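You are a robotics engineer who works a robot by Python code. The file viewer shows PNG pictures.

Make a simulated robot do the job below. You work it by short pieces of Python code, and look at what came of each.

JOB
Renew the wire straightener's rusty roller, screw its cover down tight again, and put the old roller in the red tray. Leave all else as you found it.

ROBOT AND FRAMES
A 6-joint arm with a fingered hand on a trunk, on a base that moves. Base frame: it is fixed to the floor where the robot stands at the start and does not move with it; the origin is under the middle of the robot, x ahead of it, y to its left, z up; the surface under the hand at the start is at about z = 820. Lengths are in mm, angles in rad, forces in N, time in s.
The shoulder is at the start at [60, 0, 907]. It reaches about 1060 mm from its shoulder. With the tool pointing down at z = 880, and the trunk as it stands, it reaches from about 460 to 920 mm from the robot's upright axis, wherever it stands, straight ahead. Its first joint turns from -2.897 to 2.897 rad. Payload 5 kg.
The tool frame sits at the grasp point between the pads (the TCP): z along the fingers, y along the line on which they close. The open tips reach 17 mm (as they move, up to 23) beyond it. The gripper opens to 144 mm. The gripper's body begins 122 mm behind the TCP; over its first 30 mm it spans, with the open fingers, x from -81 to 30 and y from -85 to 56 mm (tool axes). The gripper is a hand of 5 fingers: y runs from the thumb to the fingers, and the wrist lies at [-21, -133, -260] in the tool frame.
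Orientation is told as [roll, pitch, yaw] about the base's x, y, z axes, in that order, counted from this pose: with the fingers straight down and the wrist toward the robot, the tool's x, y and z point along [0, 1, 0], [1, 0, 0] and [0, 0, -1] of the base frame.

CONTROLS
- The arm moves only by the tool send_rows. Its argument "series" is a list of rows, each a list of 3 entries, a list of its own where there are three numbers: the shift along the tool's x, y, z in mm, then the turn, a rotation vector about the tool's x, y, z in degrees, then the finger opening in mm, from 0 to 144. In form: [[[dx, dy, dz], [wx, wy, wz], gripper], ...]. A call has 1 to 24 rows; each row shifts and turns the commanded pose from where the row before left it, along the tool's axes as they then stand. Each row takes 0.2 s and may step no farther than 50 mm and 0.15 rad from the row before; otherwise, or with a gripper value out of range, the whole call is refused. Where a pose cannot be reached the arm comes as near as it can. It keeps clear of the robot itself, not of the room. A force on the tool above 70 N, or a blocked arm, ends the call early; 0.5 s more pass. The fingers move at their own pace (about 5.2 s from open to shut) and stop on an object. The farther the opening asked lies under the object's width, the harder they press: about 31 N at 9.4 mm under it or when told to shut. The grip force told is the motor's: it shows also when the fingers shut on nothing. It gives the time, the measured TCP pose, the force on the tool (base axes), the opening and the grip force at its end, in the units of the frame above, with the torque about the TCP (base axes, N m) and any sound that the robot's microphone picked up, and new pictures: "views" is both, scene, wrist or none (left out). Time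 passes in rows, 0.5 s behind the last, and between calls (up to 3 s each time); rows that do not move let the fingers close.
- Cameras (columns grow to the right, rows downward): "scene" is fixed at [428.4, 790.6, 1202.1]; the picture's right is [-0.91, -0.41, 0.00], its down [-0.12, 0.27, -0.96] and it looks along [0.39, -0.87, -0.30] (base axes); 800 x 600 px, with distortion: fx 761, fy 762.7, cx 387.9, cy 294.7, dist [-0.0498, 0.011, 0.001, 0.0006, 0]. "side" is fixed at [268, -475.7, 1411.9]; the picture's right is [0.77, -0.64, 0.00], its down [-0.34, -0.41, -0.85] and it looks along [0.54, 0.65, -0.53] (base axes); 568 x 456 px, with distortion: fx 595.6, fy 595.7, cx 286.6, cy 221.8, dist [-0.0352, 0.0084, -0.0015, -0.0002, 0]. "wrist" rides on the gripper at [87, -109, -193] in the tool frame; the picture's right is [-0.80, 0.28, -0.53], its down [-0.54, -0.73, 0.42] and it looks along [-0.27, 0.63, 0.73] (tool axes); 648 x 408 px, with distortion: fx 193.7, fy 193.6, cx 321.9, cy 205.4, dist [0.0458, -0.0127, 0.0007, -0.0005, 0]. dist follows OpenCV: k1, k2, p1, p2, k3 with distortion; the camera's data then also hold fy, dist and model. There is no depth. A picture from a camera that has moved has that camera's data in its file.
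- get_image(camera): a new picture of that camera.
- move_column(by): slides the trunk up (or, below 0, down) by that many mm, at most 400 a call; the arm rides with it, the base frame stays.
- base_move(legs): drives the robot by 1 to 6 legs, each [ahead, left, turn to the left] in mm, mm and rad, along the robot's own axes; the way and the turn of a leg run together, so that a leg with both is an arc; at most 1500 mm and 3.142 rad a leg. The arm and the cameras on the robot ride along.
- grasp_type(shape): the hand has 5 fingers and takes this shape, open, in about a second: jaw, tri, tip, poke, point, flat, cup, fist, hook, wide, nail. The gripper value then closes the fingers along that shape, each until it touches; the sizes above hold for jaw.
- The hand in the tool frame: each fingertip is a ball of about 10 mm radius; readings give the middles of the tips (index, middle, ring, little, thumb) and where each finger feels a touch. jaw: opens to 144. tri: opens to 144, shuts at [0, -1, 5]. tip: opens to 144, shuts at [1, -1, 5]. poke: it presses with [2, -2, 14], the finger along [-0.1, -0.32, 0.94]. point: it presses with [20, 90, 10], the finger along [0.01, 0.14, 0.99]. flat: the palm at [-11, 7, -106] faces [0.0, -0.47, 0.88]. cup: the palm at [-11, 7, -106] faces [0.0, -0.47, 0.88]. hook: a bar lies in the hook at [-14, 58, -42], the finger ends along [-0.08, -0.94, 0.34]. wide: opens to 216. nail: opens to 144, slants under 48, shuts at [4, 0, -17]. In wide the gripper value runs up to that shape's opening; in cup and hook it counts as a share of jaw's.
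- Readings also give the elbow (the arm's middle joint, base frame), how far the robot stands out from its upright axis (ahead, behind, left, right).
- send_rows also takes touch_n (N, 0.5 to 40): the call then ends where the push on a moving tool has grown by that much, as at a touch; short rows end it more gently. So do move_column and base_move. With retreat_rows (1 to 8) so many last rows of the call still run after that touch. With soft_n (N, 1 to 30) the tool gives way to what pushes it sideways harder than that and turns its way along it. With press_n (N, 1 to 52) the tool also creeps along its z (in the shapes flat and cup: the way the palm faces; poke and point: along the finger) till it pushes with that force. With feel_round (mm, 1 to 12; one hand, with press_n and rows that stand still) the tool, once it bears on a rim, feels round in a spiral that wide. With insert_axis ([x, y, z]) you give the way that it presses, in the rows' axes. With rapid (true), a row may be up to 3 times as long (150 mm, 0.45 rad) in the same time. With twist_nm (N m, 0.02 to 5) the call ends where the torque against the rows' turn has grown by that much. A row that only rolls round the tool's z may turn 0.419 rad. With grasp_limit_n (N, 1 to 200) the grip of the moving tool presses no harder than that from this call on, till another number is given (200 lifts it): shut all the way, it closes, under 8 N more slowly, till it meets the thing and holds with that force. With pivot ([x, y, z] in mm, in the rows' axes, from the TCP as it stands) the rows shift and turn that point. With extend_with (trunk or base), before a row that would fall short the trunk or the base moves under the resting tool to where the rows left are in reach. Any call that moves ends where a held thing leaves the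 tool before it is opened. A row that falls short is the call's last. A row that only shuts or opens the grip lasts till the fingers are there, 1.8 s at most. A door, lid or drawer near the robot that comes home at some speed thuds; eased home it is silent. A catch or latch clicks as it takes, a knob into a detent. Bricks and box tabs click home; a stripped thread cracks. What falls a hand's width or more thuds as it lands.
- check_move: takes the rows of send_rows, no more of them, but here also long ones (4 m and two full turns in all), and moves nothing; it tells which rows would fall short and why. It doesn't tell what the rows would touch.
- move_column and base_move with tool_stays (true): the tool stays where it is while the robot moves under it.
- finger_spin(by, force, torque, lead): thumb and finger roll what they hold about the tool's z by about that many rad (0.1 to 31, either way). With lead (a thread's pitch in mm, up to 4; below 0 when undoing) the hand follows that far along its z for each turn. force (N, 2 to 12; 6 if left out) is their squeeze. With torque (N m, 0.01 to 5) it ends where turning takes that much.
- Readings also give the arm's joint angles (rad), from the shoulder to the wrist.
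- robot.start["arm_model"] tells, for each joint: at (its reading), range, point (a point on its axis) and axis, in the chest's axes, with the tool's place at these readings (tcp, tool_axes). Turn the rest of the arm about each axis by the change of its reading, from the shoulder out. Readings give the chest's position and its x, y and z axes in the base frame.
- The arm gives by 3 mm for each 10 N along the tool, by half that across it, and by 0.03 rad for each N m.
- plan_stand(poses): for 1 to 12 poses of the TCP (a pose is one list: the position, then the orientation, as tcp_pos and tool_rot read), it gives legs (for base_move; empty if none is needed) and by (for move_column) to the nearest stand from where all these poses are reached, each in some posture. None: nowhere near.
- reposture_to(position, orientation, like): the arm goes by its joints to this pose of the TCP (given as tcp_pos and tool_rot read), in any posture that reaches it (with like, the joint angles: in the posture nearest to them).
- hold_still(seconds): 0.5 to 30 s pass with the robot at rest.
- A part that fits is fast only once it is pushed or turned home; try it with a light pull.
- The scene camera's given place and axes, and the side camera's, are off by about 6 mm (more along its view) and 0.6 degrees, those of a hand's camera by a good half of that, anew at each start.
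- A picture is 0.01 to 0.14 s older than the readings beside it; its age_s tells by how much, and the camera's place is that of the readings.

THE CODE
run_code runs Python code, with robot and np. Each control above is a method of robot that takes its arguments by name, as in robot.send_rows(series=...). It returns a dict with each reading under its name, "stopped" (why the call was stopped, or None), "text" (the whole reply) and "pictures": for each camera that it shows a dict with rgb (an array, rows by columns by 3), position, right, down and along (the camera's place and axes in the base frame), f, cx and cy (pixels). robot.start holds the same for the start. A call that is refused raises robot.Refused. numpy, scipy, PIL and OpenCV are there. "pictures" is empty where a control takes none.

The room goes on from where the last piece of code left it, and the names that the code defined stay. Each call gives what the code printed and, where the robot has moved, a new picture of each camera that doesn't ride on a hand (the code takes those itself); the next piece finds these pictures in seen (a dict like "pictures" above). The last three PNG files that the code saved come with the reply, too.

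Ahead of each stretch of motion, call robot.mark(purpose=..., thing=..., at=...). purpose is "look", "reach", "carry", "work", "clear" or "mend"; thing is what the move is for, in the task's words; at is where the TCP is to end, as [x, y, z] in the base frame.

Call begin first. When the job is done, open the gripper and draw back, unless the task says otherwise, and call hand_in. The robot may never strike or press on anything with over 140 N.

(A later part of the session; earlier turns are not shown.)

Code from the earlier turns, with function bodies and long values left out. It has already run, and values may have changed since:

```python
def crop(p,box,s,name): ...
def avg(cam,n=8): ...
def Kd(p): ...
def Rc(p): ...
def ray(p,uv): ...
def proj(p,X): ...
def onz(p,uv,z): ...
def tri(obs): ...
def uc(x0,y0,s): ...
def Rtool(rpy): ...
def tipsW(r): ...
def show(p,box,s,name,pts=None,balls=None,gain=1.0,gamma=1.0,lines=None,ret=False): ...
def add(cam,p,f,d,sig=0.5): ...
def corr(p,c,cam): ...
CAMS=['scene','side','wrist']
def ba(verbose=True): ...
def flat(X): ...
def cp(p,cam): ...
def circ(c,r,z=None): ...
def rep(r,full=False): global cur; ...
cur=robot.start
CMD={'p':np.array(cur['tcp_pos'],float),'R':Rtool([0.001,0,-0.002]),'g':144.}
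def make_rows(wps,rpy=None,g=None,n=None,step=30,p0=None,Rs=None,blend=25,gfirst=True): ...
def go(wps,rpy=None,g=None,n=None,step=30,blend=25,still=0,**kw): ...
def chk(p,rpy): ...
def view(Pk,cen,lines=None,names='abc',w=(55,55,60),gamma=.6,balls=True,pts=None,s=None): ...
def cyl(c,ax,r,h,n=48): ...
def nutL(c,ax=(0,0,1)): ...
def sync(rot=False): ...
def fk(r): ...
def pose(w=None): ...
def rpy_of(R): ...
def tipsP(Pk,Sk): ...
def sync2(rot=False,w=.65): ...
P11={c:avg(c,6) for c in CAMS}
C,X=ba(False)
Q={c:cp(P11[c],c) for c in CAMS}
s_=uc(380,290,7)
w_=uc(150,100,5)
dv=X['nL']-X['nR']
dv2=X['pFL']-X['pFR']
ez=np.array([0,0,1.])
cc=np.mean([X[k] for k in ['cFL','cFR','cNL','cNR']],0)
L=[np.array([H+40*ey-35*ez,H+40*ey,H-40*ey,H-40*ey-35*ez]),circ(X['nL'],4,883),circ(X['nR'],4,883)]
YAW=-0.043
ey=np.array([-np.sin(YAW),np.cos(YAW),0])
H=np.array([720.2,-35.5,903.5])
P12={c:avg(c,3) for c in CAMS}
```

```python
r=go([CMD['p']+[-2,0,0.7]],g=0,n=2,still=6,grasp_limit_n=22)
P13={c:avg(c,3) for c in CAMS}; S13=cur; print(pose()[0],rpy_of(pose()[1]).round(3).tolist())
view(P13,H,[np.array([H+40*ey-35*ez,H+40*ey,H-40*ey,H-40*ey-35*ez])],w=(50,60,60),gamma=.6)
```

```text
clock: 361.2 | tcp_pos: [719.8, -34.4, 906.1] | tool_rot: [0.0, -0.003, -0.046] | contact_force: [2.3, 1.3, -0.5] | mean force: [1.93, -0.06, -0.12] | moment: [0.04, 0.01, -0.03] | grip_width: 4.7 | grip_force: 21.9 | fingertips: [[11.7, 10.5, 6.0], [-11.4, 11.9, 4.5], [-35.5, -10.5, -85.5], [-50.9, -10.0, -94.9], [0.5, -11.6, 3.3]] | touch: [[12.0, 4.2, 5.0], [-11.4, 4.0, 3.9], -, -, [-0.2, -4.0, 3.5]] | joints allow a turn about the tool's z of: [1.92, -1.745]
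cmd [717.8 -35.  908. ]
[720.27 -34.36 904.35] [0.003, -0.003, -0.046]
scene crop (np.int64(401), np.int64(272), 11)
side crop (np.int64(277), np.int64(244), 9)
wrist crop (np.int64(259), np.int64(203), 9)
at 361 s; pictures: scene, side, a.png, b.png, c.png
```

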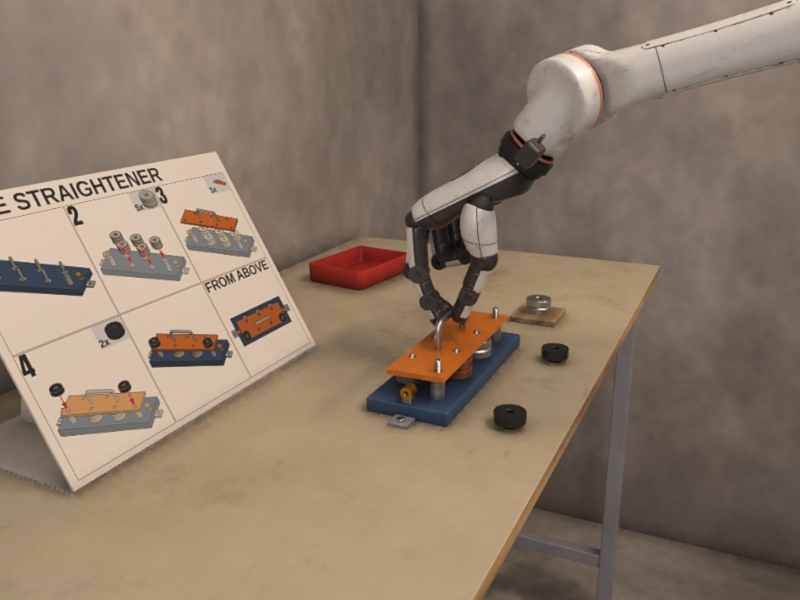

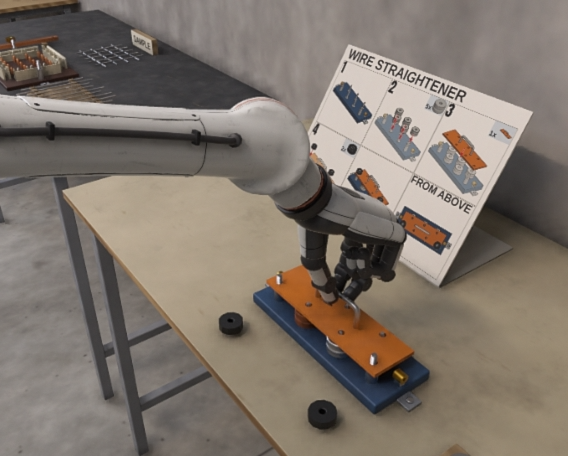

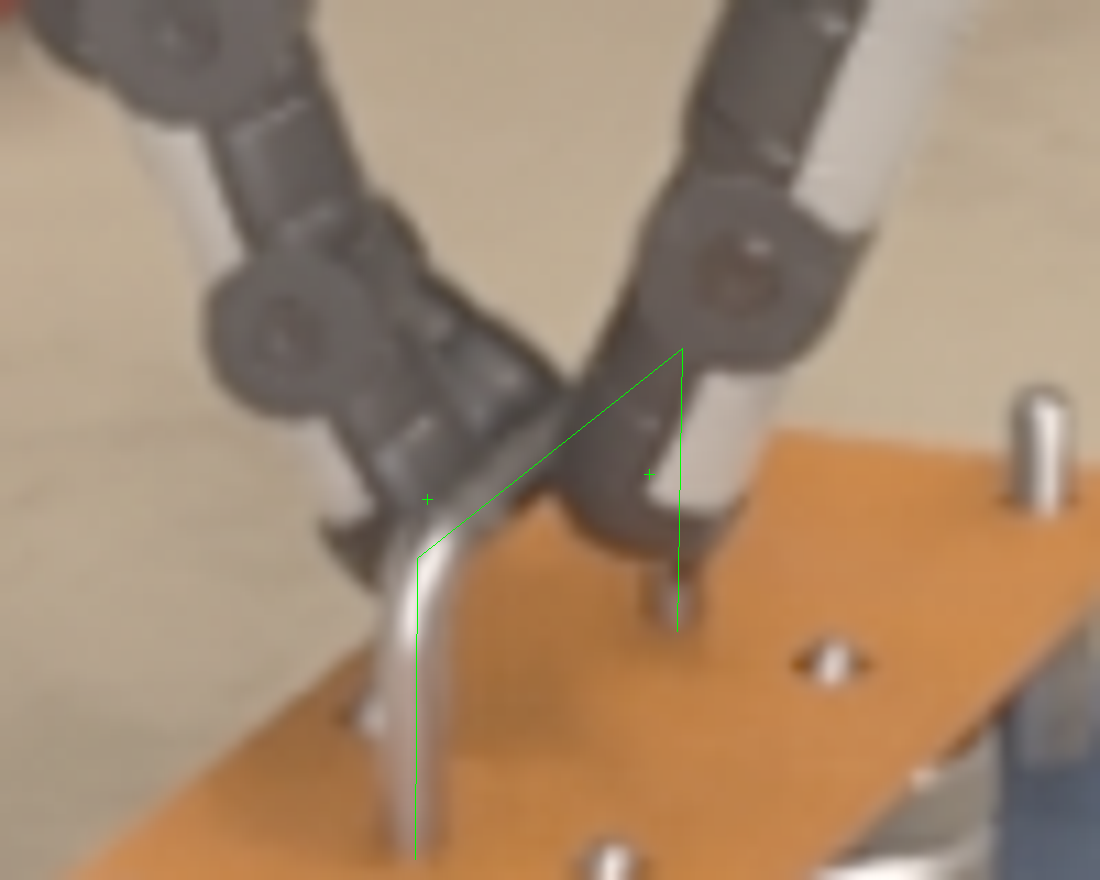

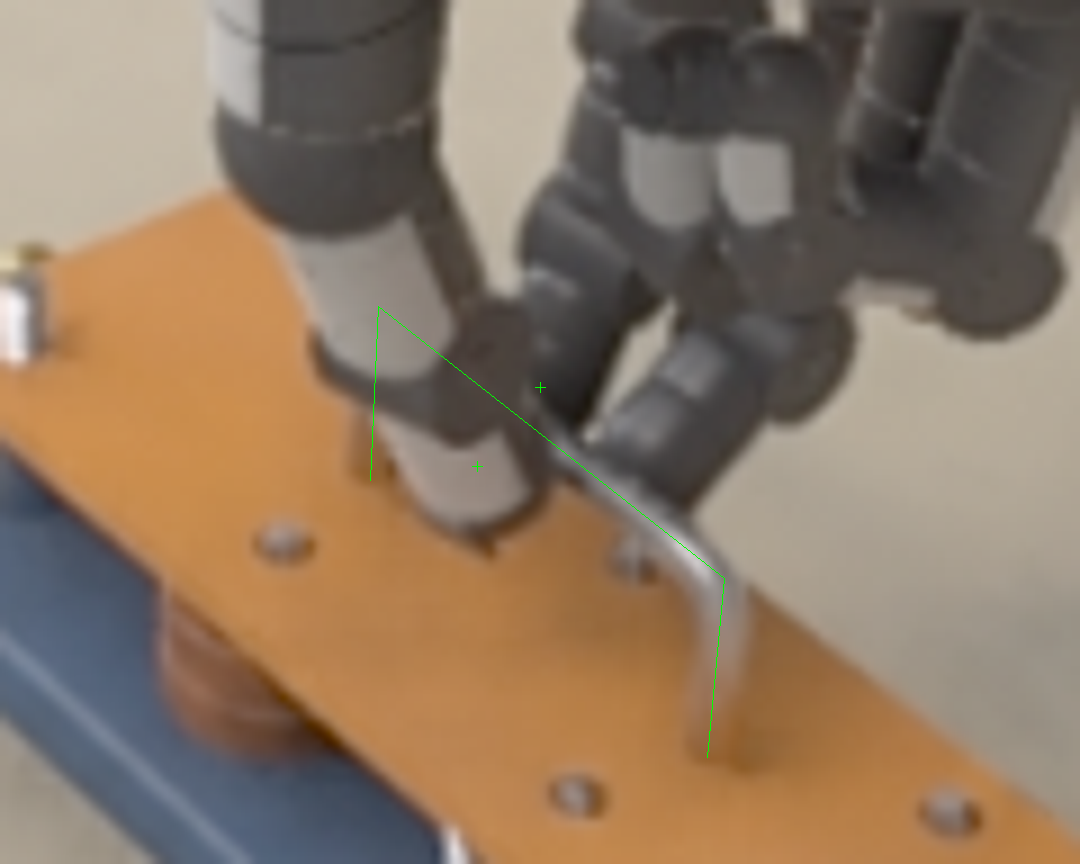

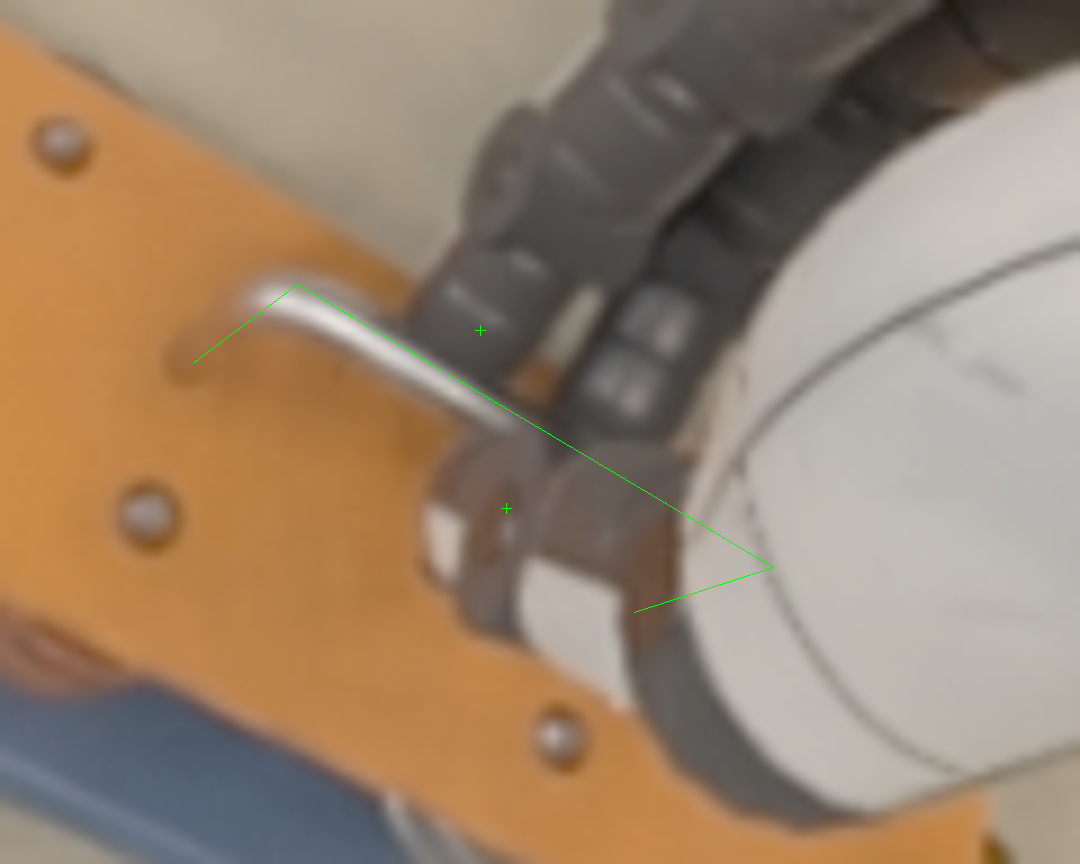

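```python
robot.mark(purpose='carry',thing='cover',at=[845,-45,864])
COVER_GRIP=dict(cmd=CMD['p'].copy(),tcp=np.array(cur['tcp_pos']))
r=go([CMD['p']+[0.7,0,38]],n=8,touch_n=14)
P14={c:avg(c,4) for c in CAMS}; S14=cur; print(pose()[0],rpy_of(pose()[1]).round(3).tolist())
COV={k:X[k]-H for k in X if k[0] in 'cp'}
COV['sL']=np.r_[X['nL'][:2],868.6]-H; COV['sR']=np.r_[X['nR'][:2],868.6]-H
def coverL(h,R=np.eye(3)):
    L=[np.array([h+R@COV[k] for k in ['cFL','cFR','cNR','cNL','cFL']])]
    L+=[circ(h+R@COV[k],4.5) for k in COV if k[0] in 'ps']
    return L
h=H+np.array(cur['tcp_pos'])-COVER_GRIP['tcp']
view(P14,h-[0,0,50],coverL(h),w=(85,95,130),gamma=.7)
```

```text
clock: 363.5 | tcp_pos: [720.9, -35.4, 945.0] | tool_rot: [0.0, -0.001, -0.046] | contact_force: [-0.4, 0.4, -8.0] | moment: [0.02, -0.04, -0.02] | grip_width: 4.2 | grip_force: 22.4 | fingertips: [[12.3, 10.1, 6.0], [-11.4, 11.9, 4.5], [-36.3, -7.0, -93.1], [-53.3, -8.5, -99.6], [0.5, -11.6, 3.3]] | touch: [[12.3, 2.4, 5.0], [-13.1, 3.8, 5.4], -, -, [0.2, -3.8, 5.0]] | joints allow a turn about the tool's z of: [1.92, -1.571]
cmd [718.5 -35.  946. ]
[720.77 -34.12 945.11] [0.002, -0.002, -0.046]
scene crop (np.int64(365), np.int64(253), 6)
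side crop (np.int64(243), np.int64(223), 5)
wrist crop (np.int64(171), np.int64(156), 4)
at 364 s; pictures: scene, side, a.png, b.png, c.png
```

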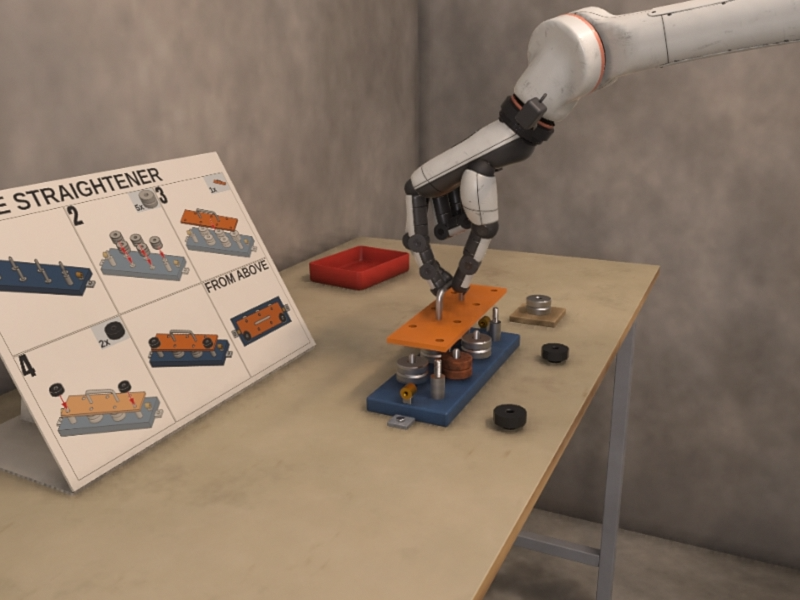

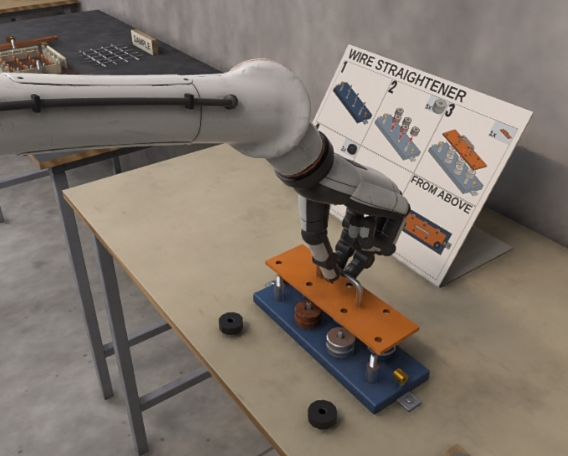

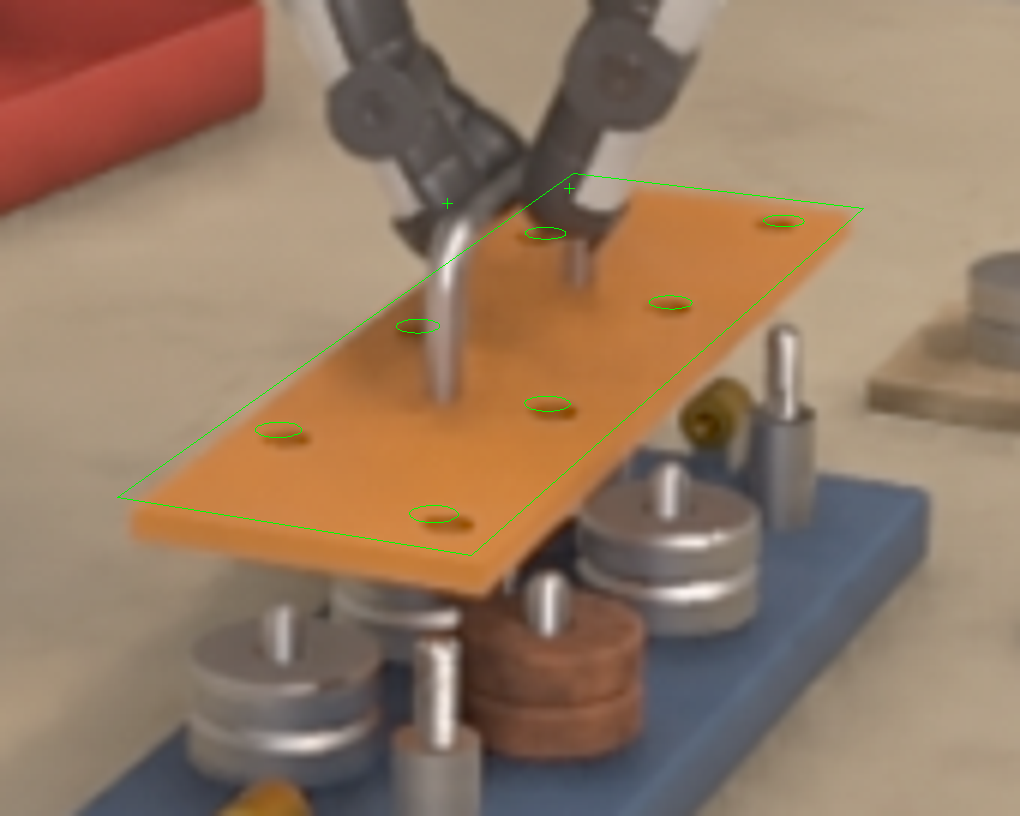

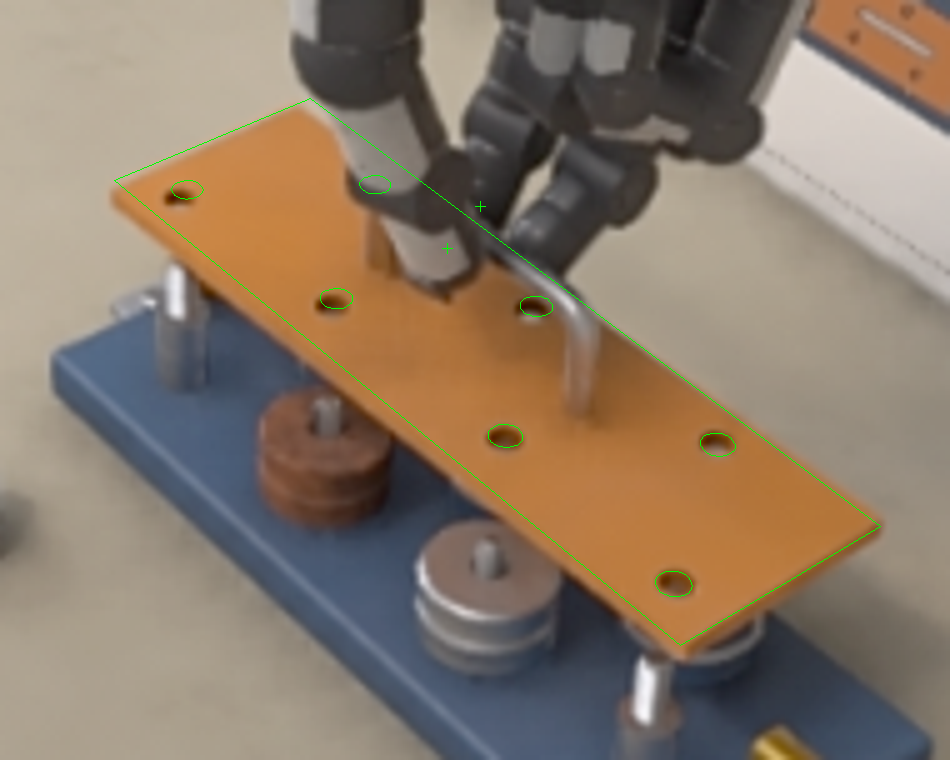

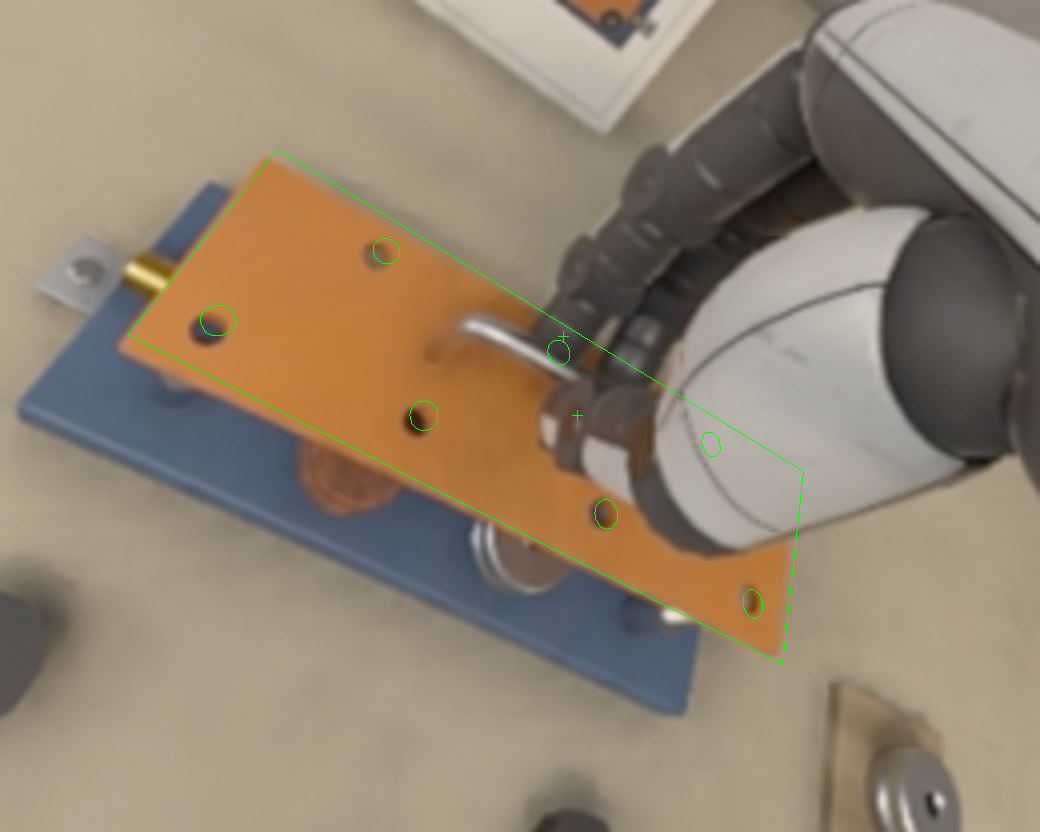

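```python
r=go([[840,-40,950],[840,-40,876]],n=9,blend=25)
r=go([[840,-40,859]],n=6,touch_n=7)
print(pose()[0],cur['joint angles'])
P15={c:avg(c,4) for c in CAMS}; S15=cur
h=H+np.array(cur['tcp_pos'])-COVER_GRIP['tcp']
view(P15,h-[60,0,30],coverL(h),w=(110,110,130),gamma=.7)
```

```text
clock: 365.8 | tcp_pos: [842.2, -39.7, 877.4] | tool_rot: [0.0, -0.001, -0.044] | contact_force: [0.3, 0.2, -7.8] | moment: [0.0, 0.01, 0.02] | grip_width: 4.1 | grip_force: 21.7 | fingertips: [[12.3, 10.1, 6.0], [-11.4, 11.9, 4.5], [-35.3, -6.1, -93.4], [-53.3, -8.5, -99.6], [-0.9, -12.0, 3.3]] | touch: [[11.3, 3.5, 4.8], [-13.7, 4.8, 4.1], -, -, [-0.4, -3.8, 4.6]] | joints allow a turn about the tool's z of: [1.222, -0.873]
cmd [840. -40. 876.]
STOPPED stopped in row 6: the force on the tool changed by as much as was asked; the commanded pose now lies on the row's line, as far along as the tool got
clock: 367.7 | tcp_pos: [841.9, -39.9, 864.9] | tool_rot: [-0.002, -0.001, -0.044] | contact_force: [-0.5, 0.6, -4.1] | moment: [0.0, 0.02, 0.02] | grip_width: 3.9 | grip_force: 22.4 | fingertips: [[12.3, 10.1, 6.0], [-11.4, 11.9, 4.5], [-35.3, -6.1, -93.4], [-53.3, -8.5, -99.6], [-0.4, -12.6, 3.1]] | touch: [[12.0, 2.9, 4.6], [-13.6, 4.3, 5.0], -, -, [-0.2, -5.6, 3.9]] | joints allow a turn about the tool's z of: [1.222, -0.873] | stopped in row 6: the force on the tool changed by as much as was asked; the commanded pose now lies on the row's line, as far along as the tool got
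cmd [841.9 -39.9 864.9]
[840.55 -39.43 862.8 ] [0.086, 0.621, 0.0, 1.155, -0.182, 0.834, -0.279]
scene crop (np.int64(297), np.int64(269), 5)
side crop (np.int64(258), np.int64(227), 5)
wrist crop (np.int64(163), np.int64(200), 4)
at 368 s; pictures: scene, side, a.png, b.png, c.png
```

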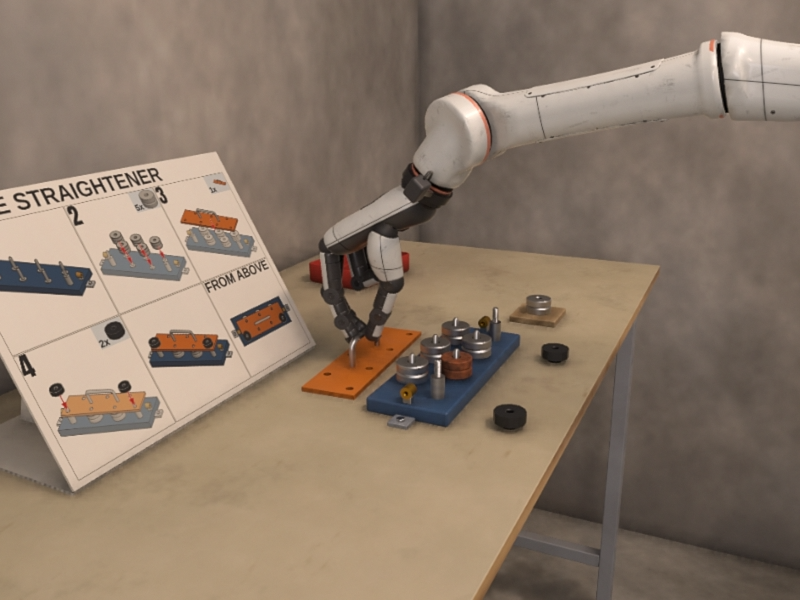

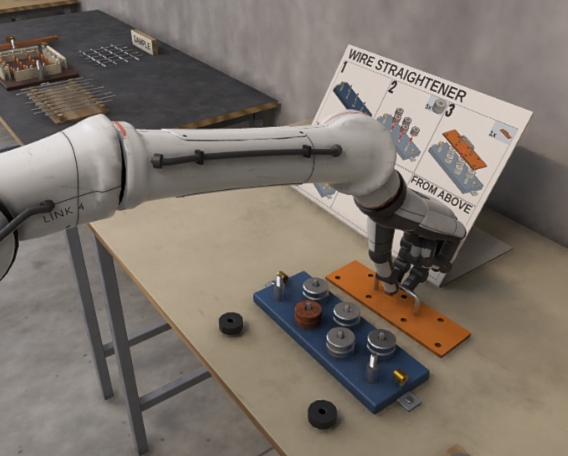

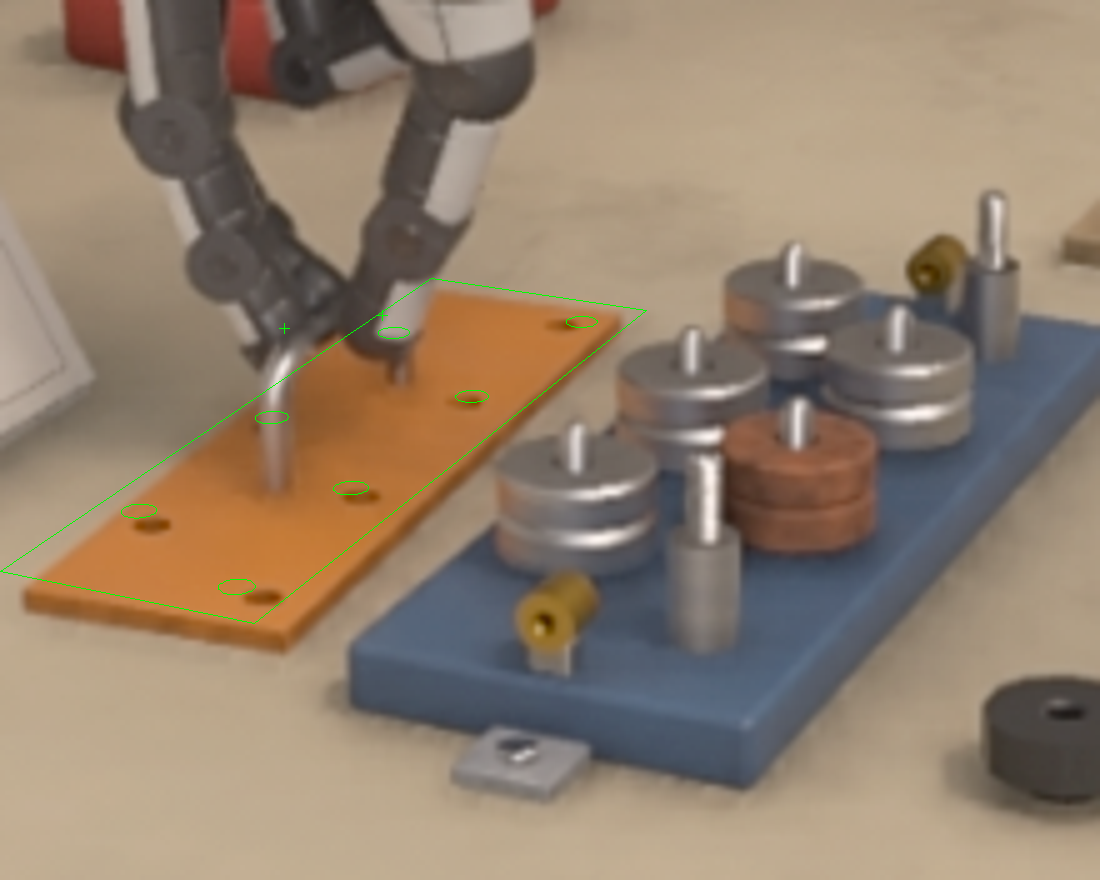

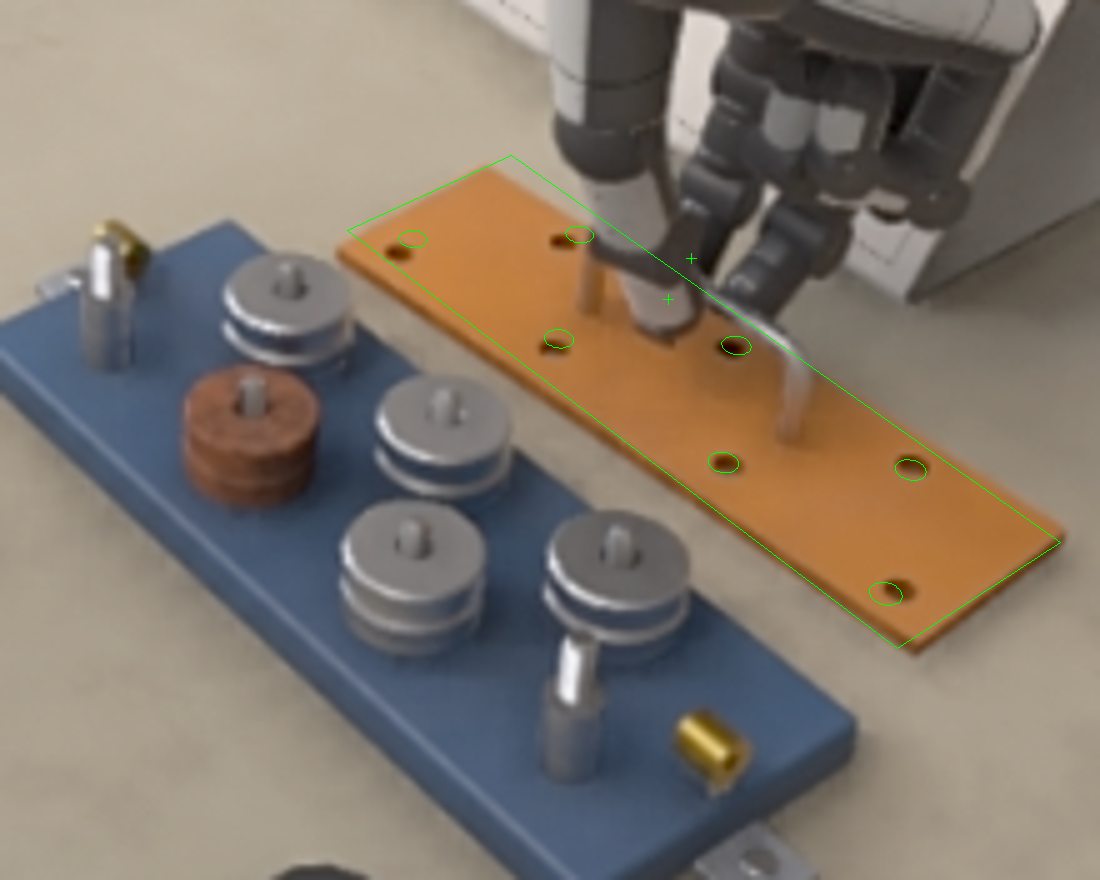

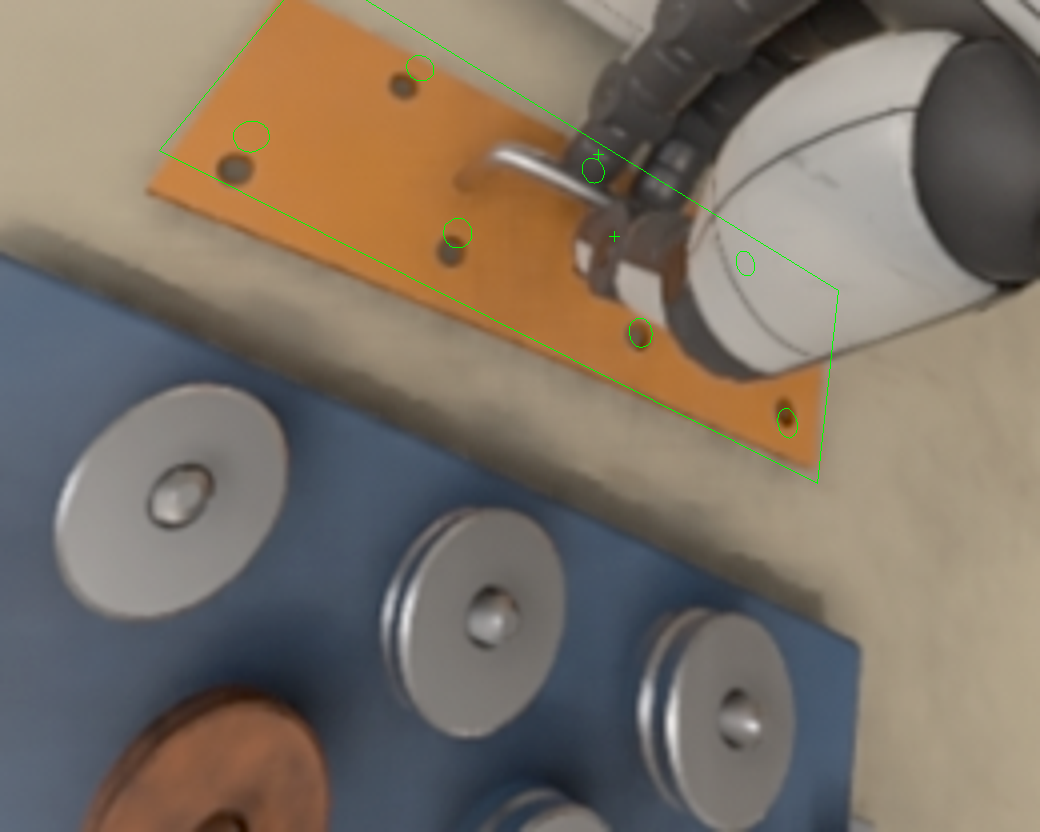

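```python
COVER_SET=np.array(cur['tcp_pos'])
CMD['p']=np.array([840.5,-39.8,864.3])
robot.mark(purpose='clear',thing='cover',at=[841,-40,864])
r=go([CMD['p']],g=28,n=1)
robot.mark(purpose='reach',thing='rusty roller',at=[700.5,1,859])
r=go([[840,-40,925],[750,-14,935]],rpy=[0,0,YAW],n=8,blend=40)
r=rep(robot.grasp_type(shape='tip')); CMD['g']=144
P16={c:avg(c,4) for c in CAMS}; S16=cur; print(pose()[0])
def rolL(c,ax=(0,0,1),r=19.3,h=22): return [cyl(c,ax,r,0),cyl(c,ax,r,h),cyl(c,ax,5,0)]
L=[]
for k in ['pNL','pNR','pFL','pFM','pFR']: L+=rolL(np.r_[X[k][:2],861.5])
view(P16,X['pNL'],L,w=(60,60,80),gamma=.7,balls=False,pts=[np.r_[X[k][:2],871] for k in ['pNL','pNR','pFL','pFM','pFR']])
Q={c:cp(P16[c],c) for c in CAMS}
f=uc(290,220,4)
for n,uv in dict(a=(82,243),b=(280,281),c=(476,202)).items(): print('tray bottom',onz(Q['scene'],f(*uv),821))
for n,uv in dict(a=(78,174),b=(280,208),c=(477,131),d=(283,102)).items(): print('tray top',onz(Q['scene'],f(*uv),854))
```

```text
clock: 369.4 | tcp_pos: [841.9, -40.1, 864.7] | tool_rot: [0.0, -0.002, -0.044] | contact_force: [-0.7, -0.7, 0.8] | mean force: [-0.06, 0.06, -0.71] | moment: [0.01, -0.05, -0.02] | grip_width: 28.1 | grip_force: 0.0 | fingertips: [[12.5, 23.7, 6.3], [-12.1, 24.2, 4.8], [-35.0, -9.4, -78.9], [-51.8, -11.4, -90.4], [-0.2, -25.1, 3.9]] | joints allow a turn about the tool's z of: [1.222, -0.873]
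cmd [840.5 -39.8 864.3]
clock: 372.0 | tcp_pos: [750.5, -16.3, 936.5] | tool_rot: [0.0, -0.001, -0.047] | contact_force: [0.9, 0.0, 1.0] | moment: [0.01, -0.02, 0.0] | grip_width: 28.1 | grip_force: 0.0 | fingertips: [[12.5, 23.7, 6.3], [-12.1, 24.2, 4.8], [-35.1, -10.1, -78.9], [-51.9, -12.0, -87.7], [-0.2, -25.1, 3.9]] | joints allow a turn about the tool's z of: [1.745, -1.396]
cmd [750. -14. 935.]
clock: 372.9 | tcp_pos: [750.4, -16.2, 936.4] | tool_rot: [0.0, -0.001, -0.047] | contact_force: [0.0, 0.7, 0.4] | moment: [-0.01, 0.01, -0.01] | grip_width: 134.1 | grip_force: 0.1 | fingertips: [[1.7, 79.3, 5.4], [-13.4, -6.1, -61.4], [-35.1, -10.1, -78.9], [-51.9, -12.0, -87.7], [-0.1, -82.1, 2.7]]
[750.37 -15.66 934.22]
scene crop (np.int64(396), np.int64(303), 9)
side crop (np.int64(248), np.int64(256), 9)
wrist crop (np.int64(191), np.int64(229), 6)
tray bottom [1096.58 -341.49  821.  ]
tray bottom [ 986.93 -321.33  821.  ]
tray bottom [ 956.01 -469.34  821.  ]
tray top [1095.67 -339.16  854.  ]
tray top [ 985.85 -320.97  854.  ]
tray top [ 957.59 -474.89  854.  ]
tray top [1068.45 -494.4   854.  ]
at 383 s; pictures: scene, side, a.png, b.png, c.png
```

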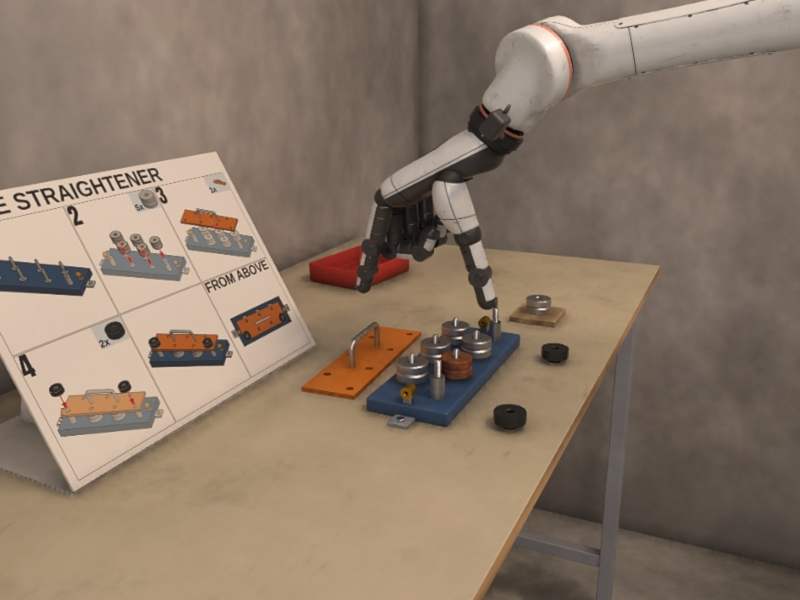

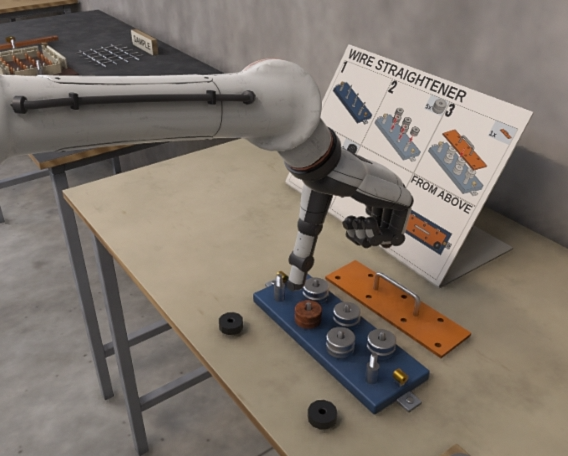

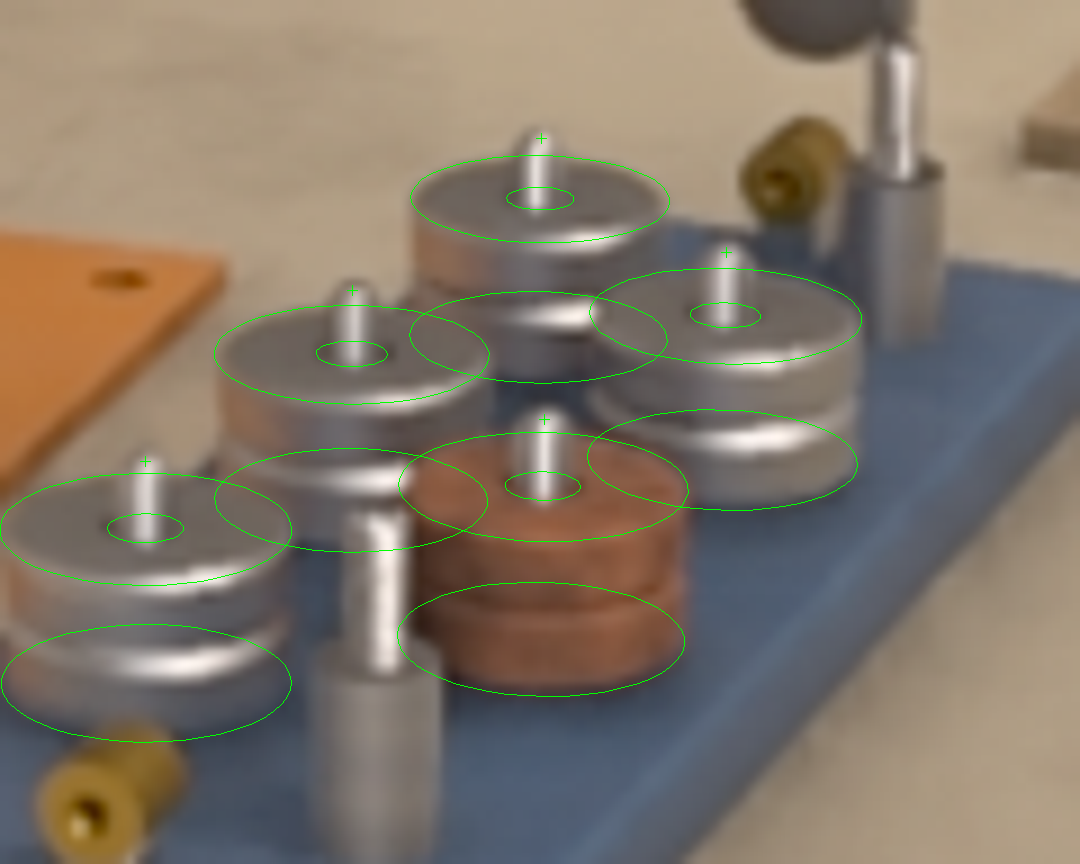

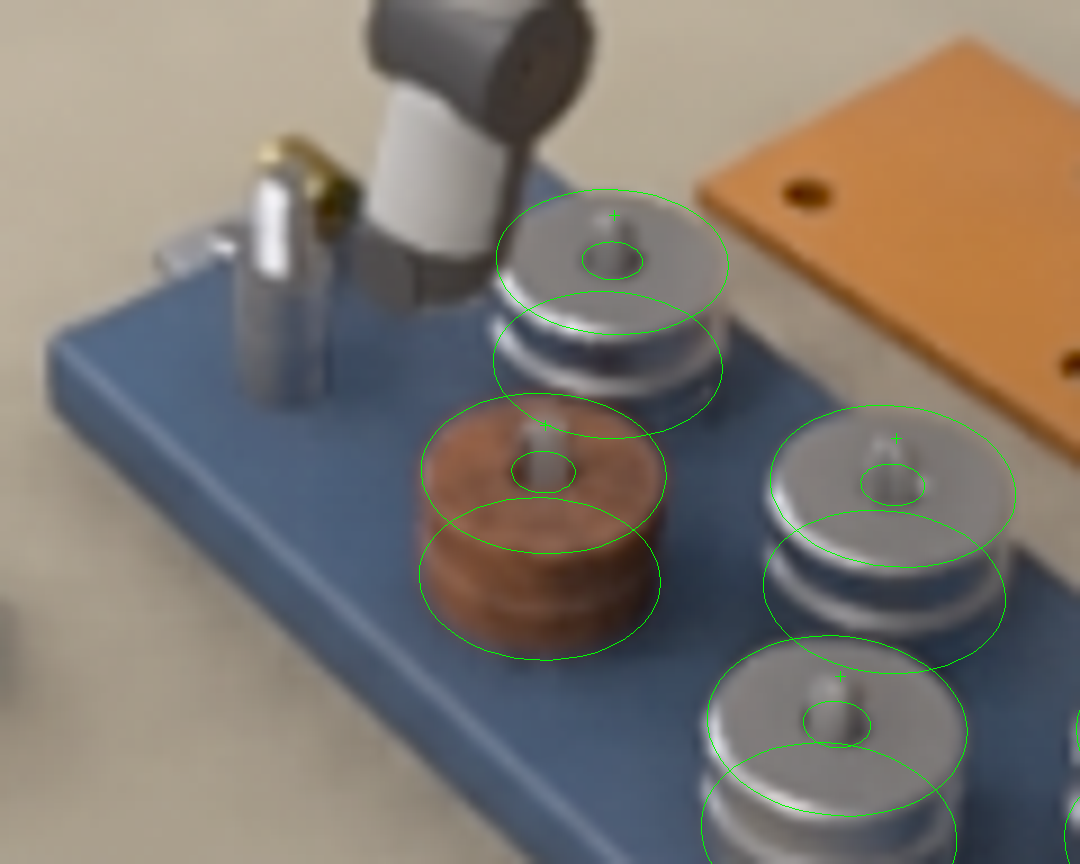

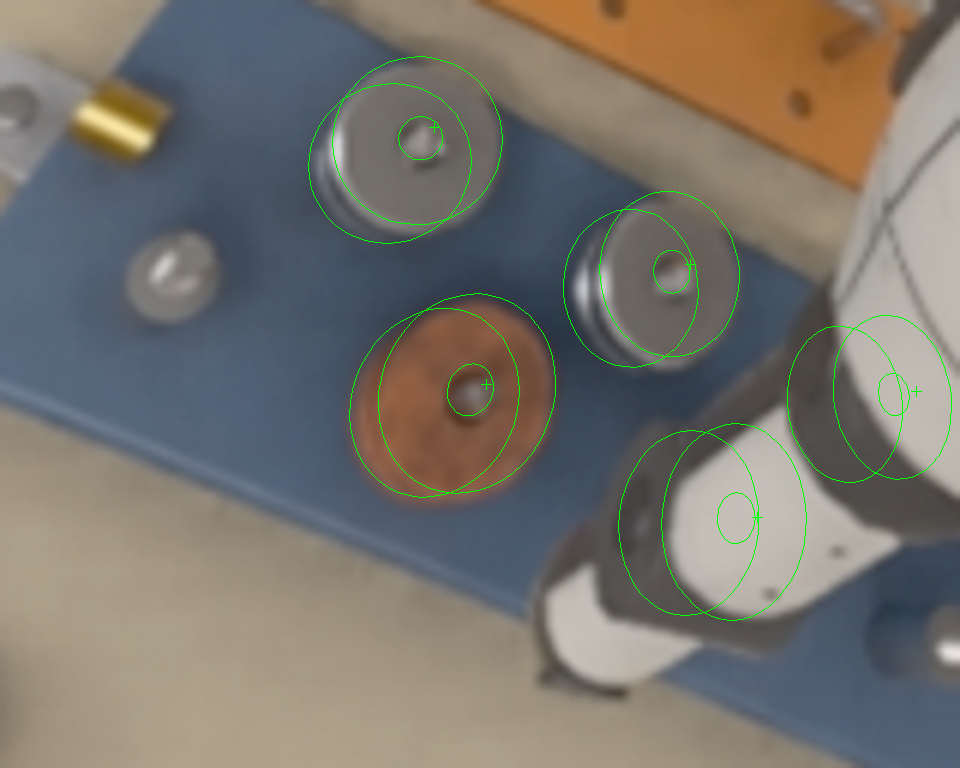

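```python
CMD['p']=np.array([750.2,-15,935.2])
r=go([[699,1,925],[699,1,885]],g=52,n=15,blend=40)
print(pose()[0])
if abs(cur['tcp_pos'][0]-700.3)<4 and abs(cur['tcp_pos'][1]-1)<3 and cur['grip_width']<60:
    d=np.array([700.3,1,0])-(pose()[0]+cur['tcp_pos'])/2; d[2]=0
    r=go([np.array([699,1,860])+0.7*d],n=5,touch_n=4)
P17={c:avg(c,3) for c in CAMS}; S17=cur; print(pose()[0])
view(P17,X['pNL'],rolL(np.r_[X['pNL'][:2],861.5]),w=(55,55,60),gamma=.6)
```

```text
clock: 387.9 | tcp_pos: [699.2, 2.1, 884.5] | tool_rot: [0.0, -0.001, -0.043] | contact_force: [0.4, 0.5, 0.2] | moment: [-0.02, 0.03, -0.01] | grip_width: 50.6 | grip_force: 0.0 | fingertips: [[-0.7, 36.6, 5.5], [-11.8, -6.7, -66.0], [-34.7, -10.5, -78.1], [-52.5, -10.5, -88.3], [0.1, -37.2, 3.9]] | joints allow a turn about the tool's z of: [2.094, -1.92]
cmd [699.   1. 885.]
[699.19   2.14 883.08]
clock: 389.4 | tcp_pos: [701.0, 0.4, 860.3] | tool_rot: [0.0, 0.001, -0.046] | contact_force: [-0.1, -0.4, -0.7] | moment: [-0.01, -0.01, 0.0] | grip_width: 50.6 | grip_force: 0.1 | fingertips: [[-0.7, 36.6, 5.5], [-11.8, -6.7, -66.0], [-34.7, -10.5, -78.1], [-52.5, -10.5, -88.3], [0.1, -37.2, 3.9]] | joints allow a turn about the tool's z of: [2.269, 0.0]
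cmd [699.77   0.22 860.  ]
[700.29   0.02 859.7 ]
scene crop (np.int64(401), np.int64(307), 10)
side crop (np.int64(253), np.int64(260), 10)
wrist crop (np.int64(262), np.int64(199), 9)
at 389 s; pictures: scene, side, a.png, b.png, c.png
```

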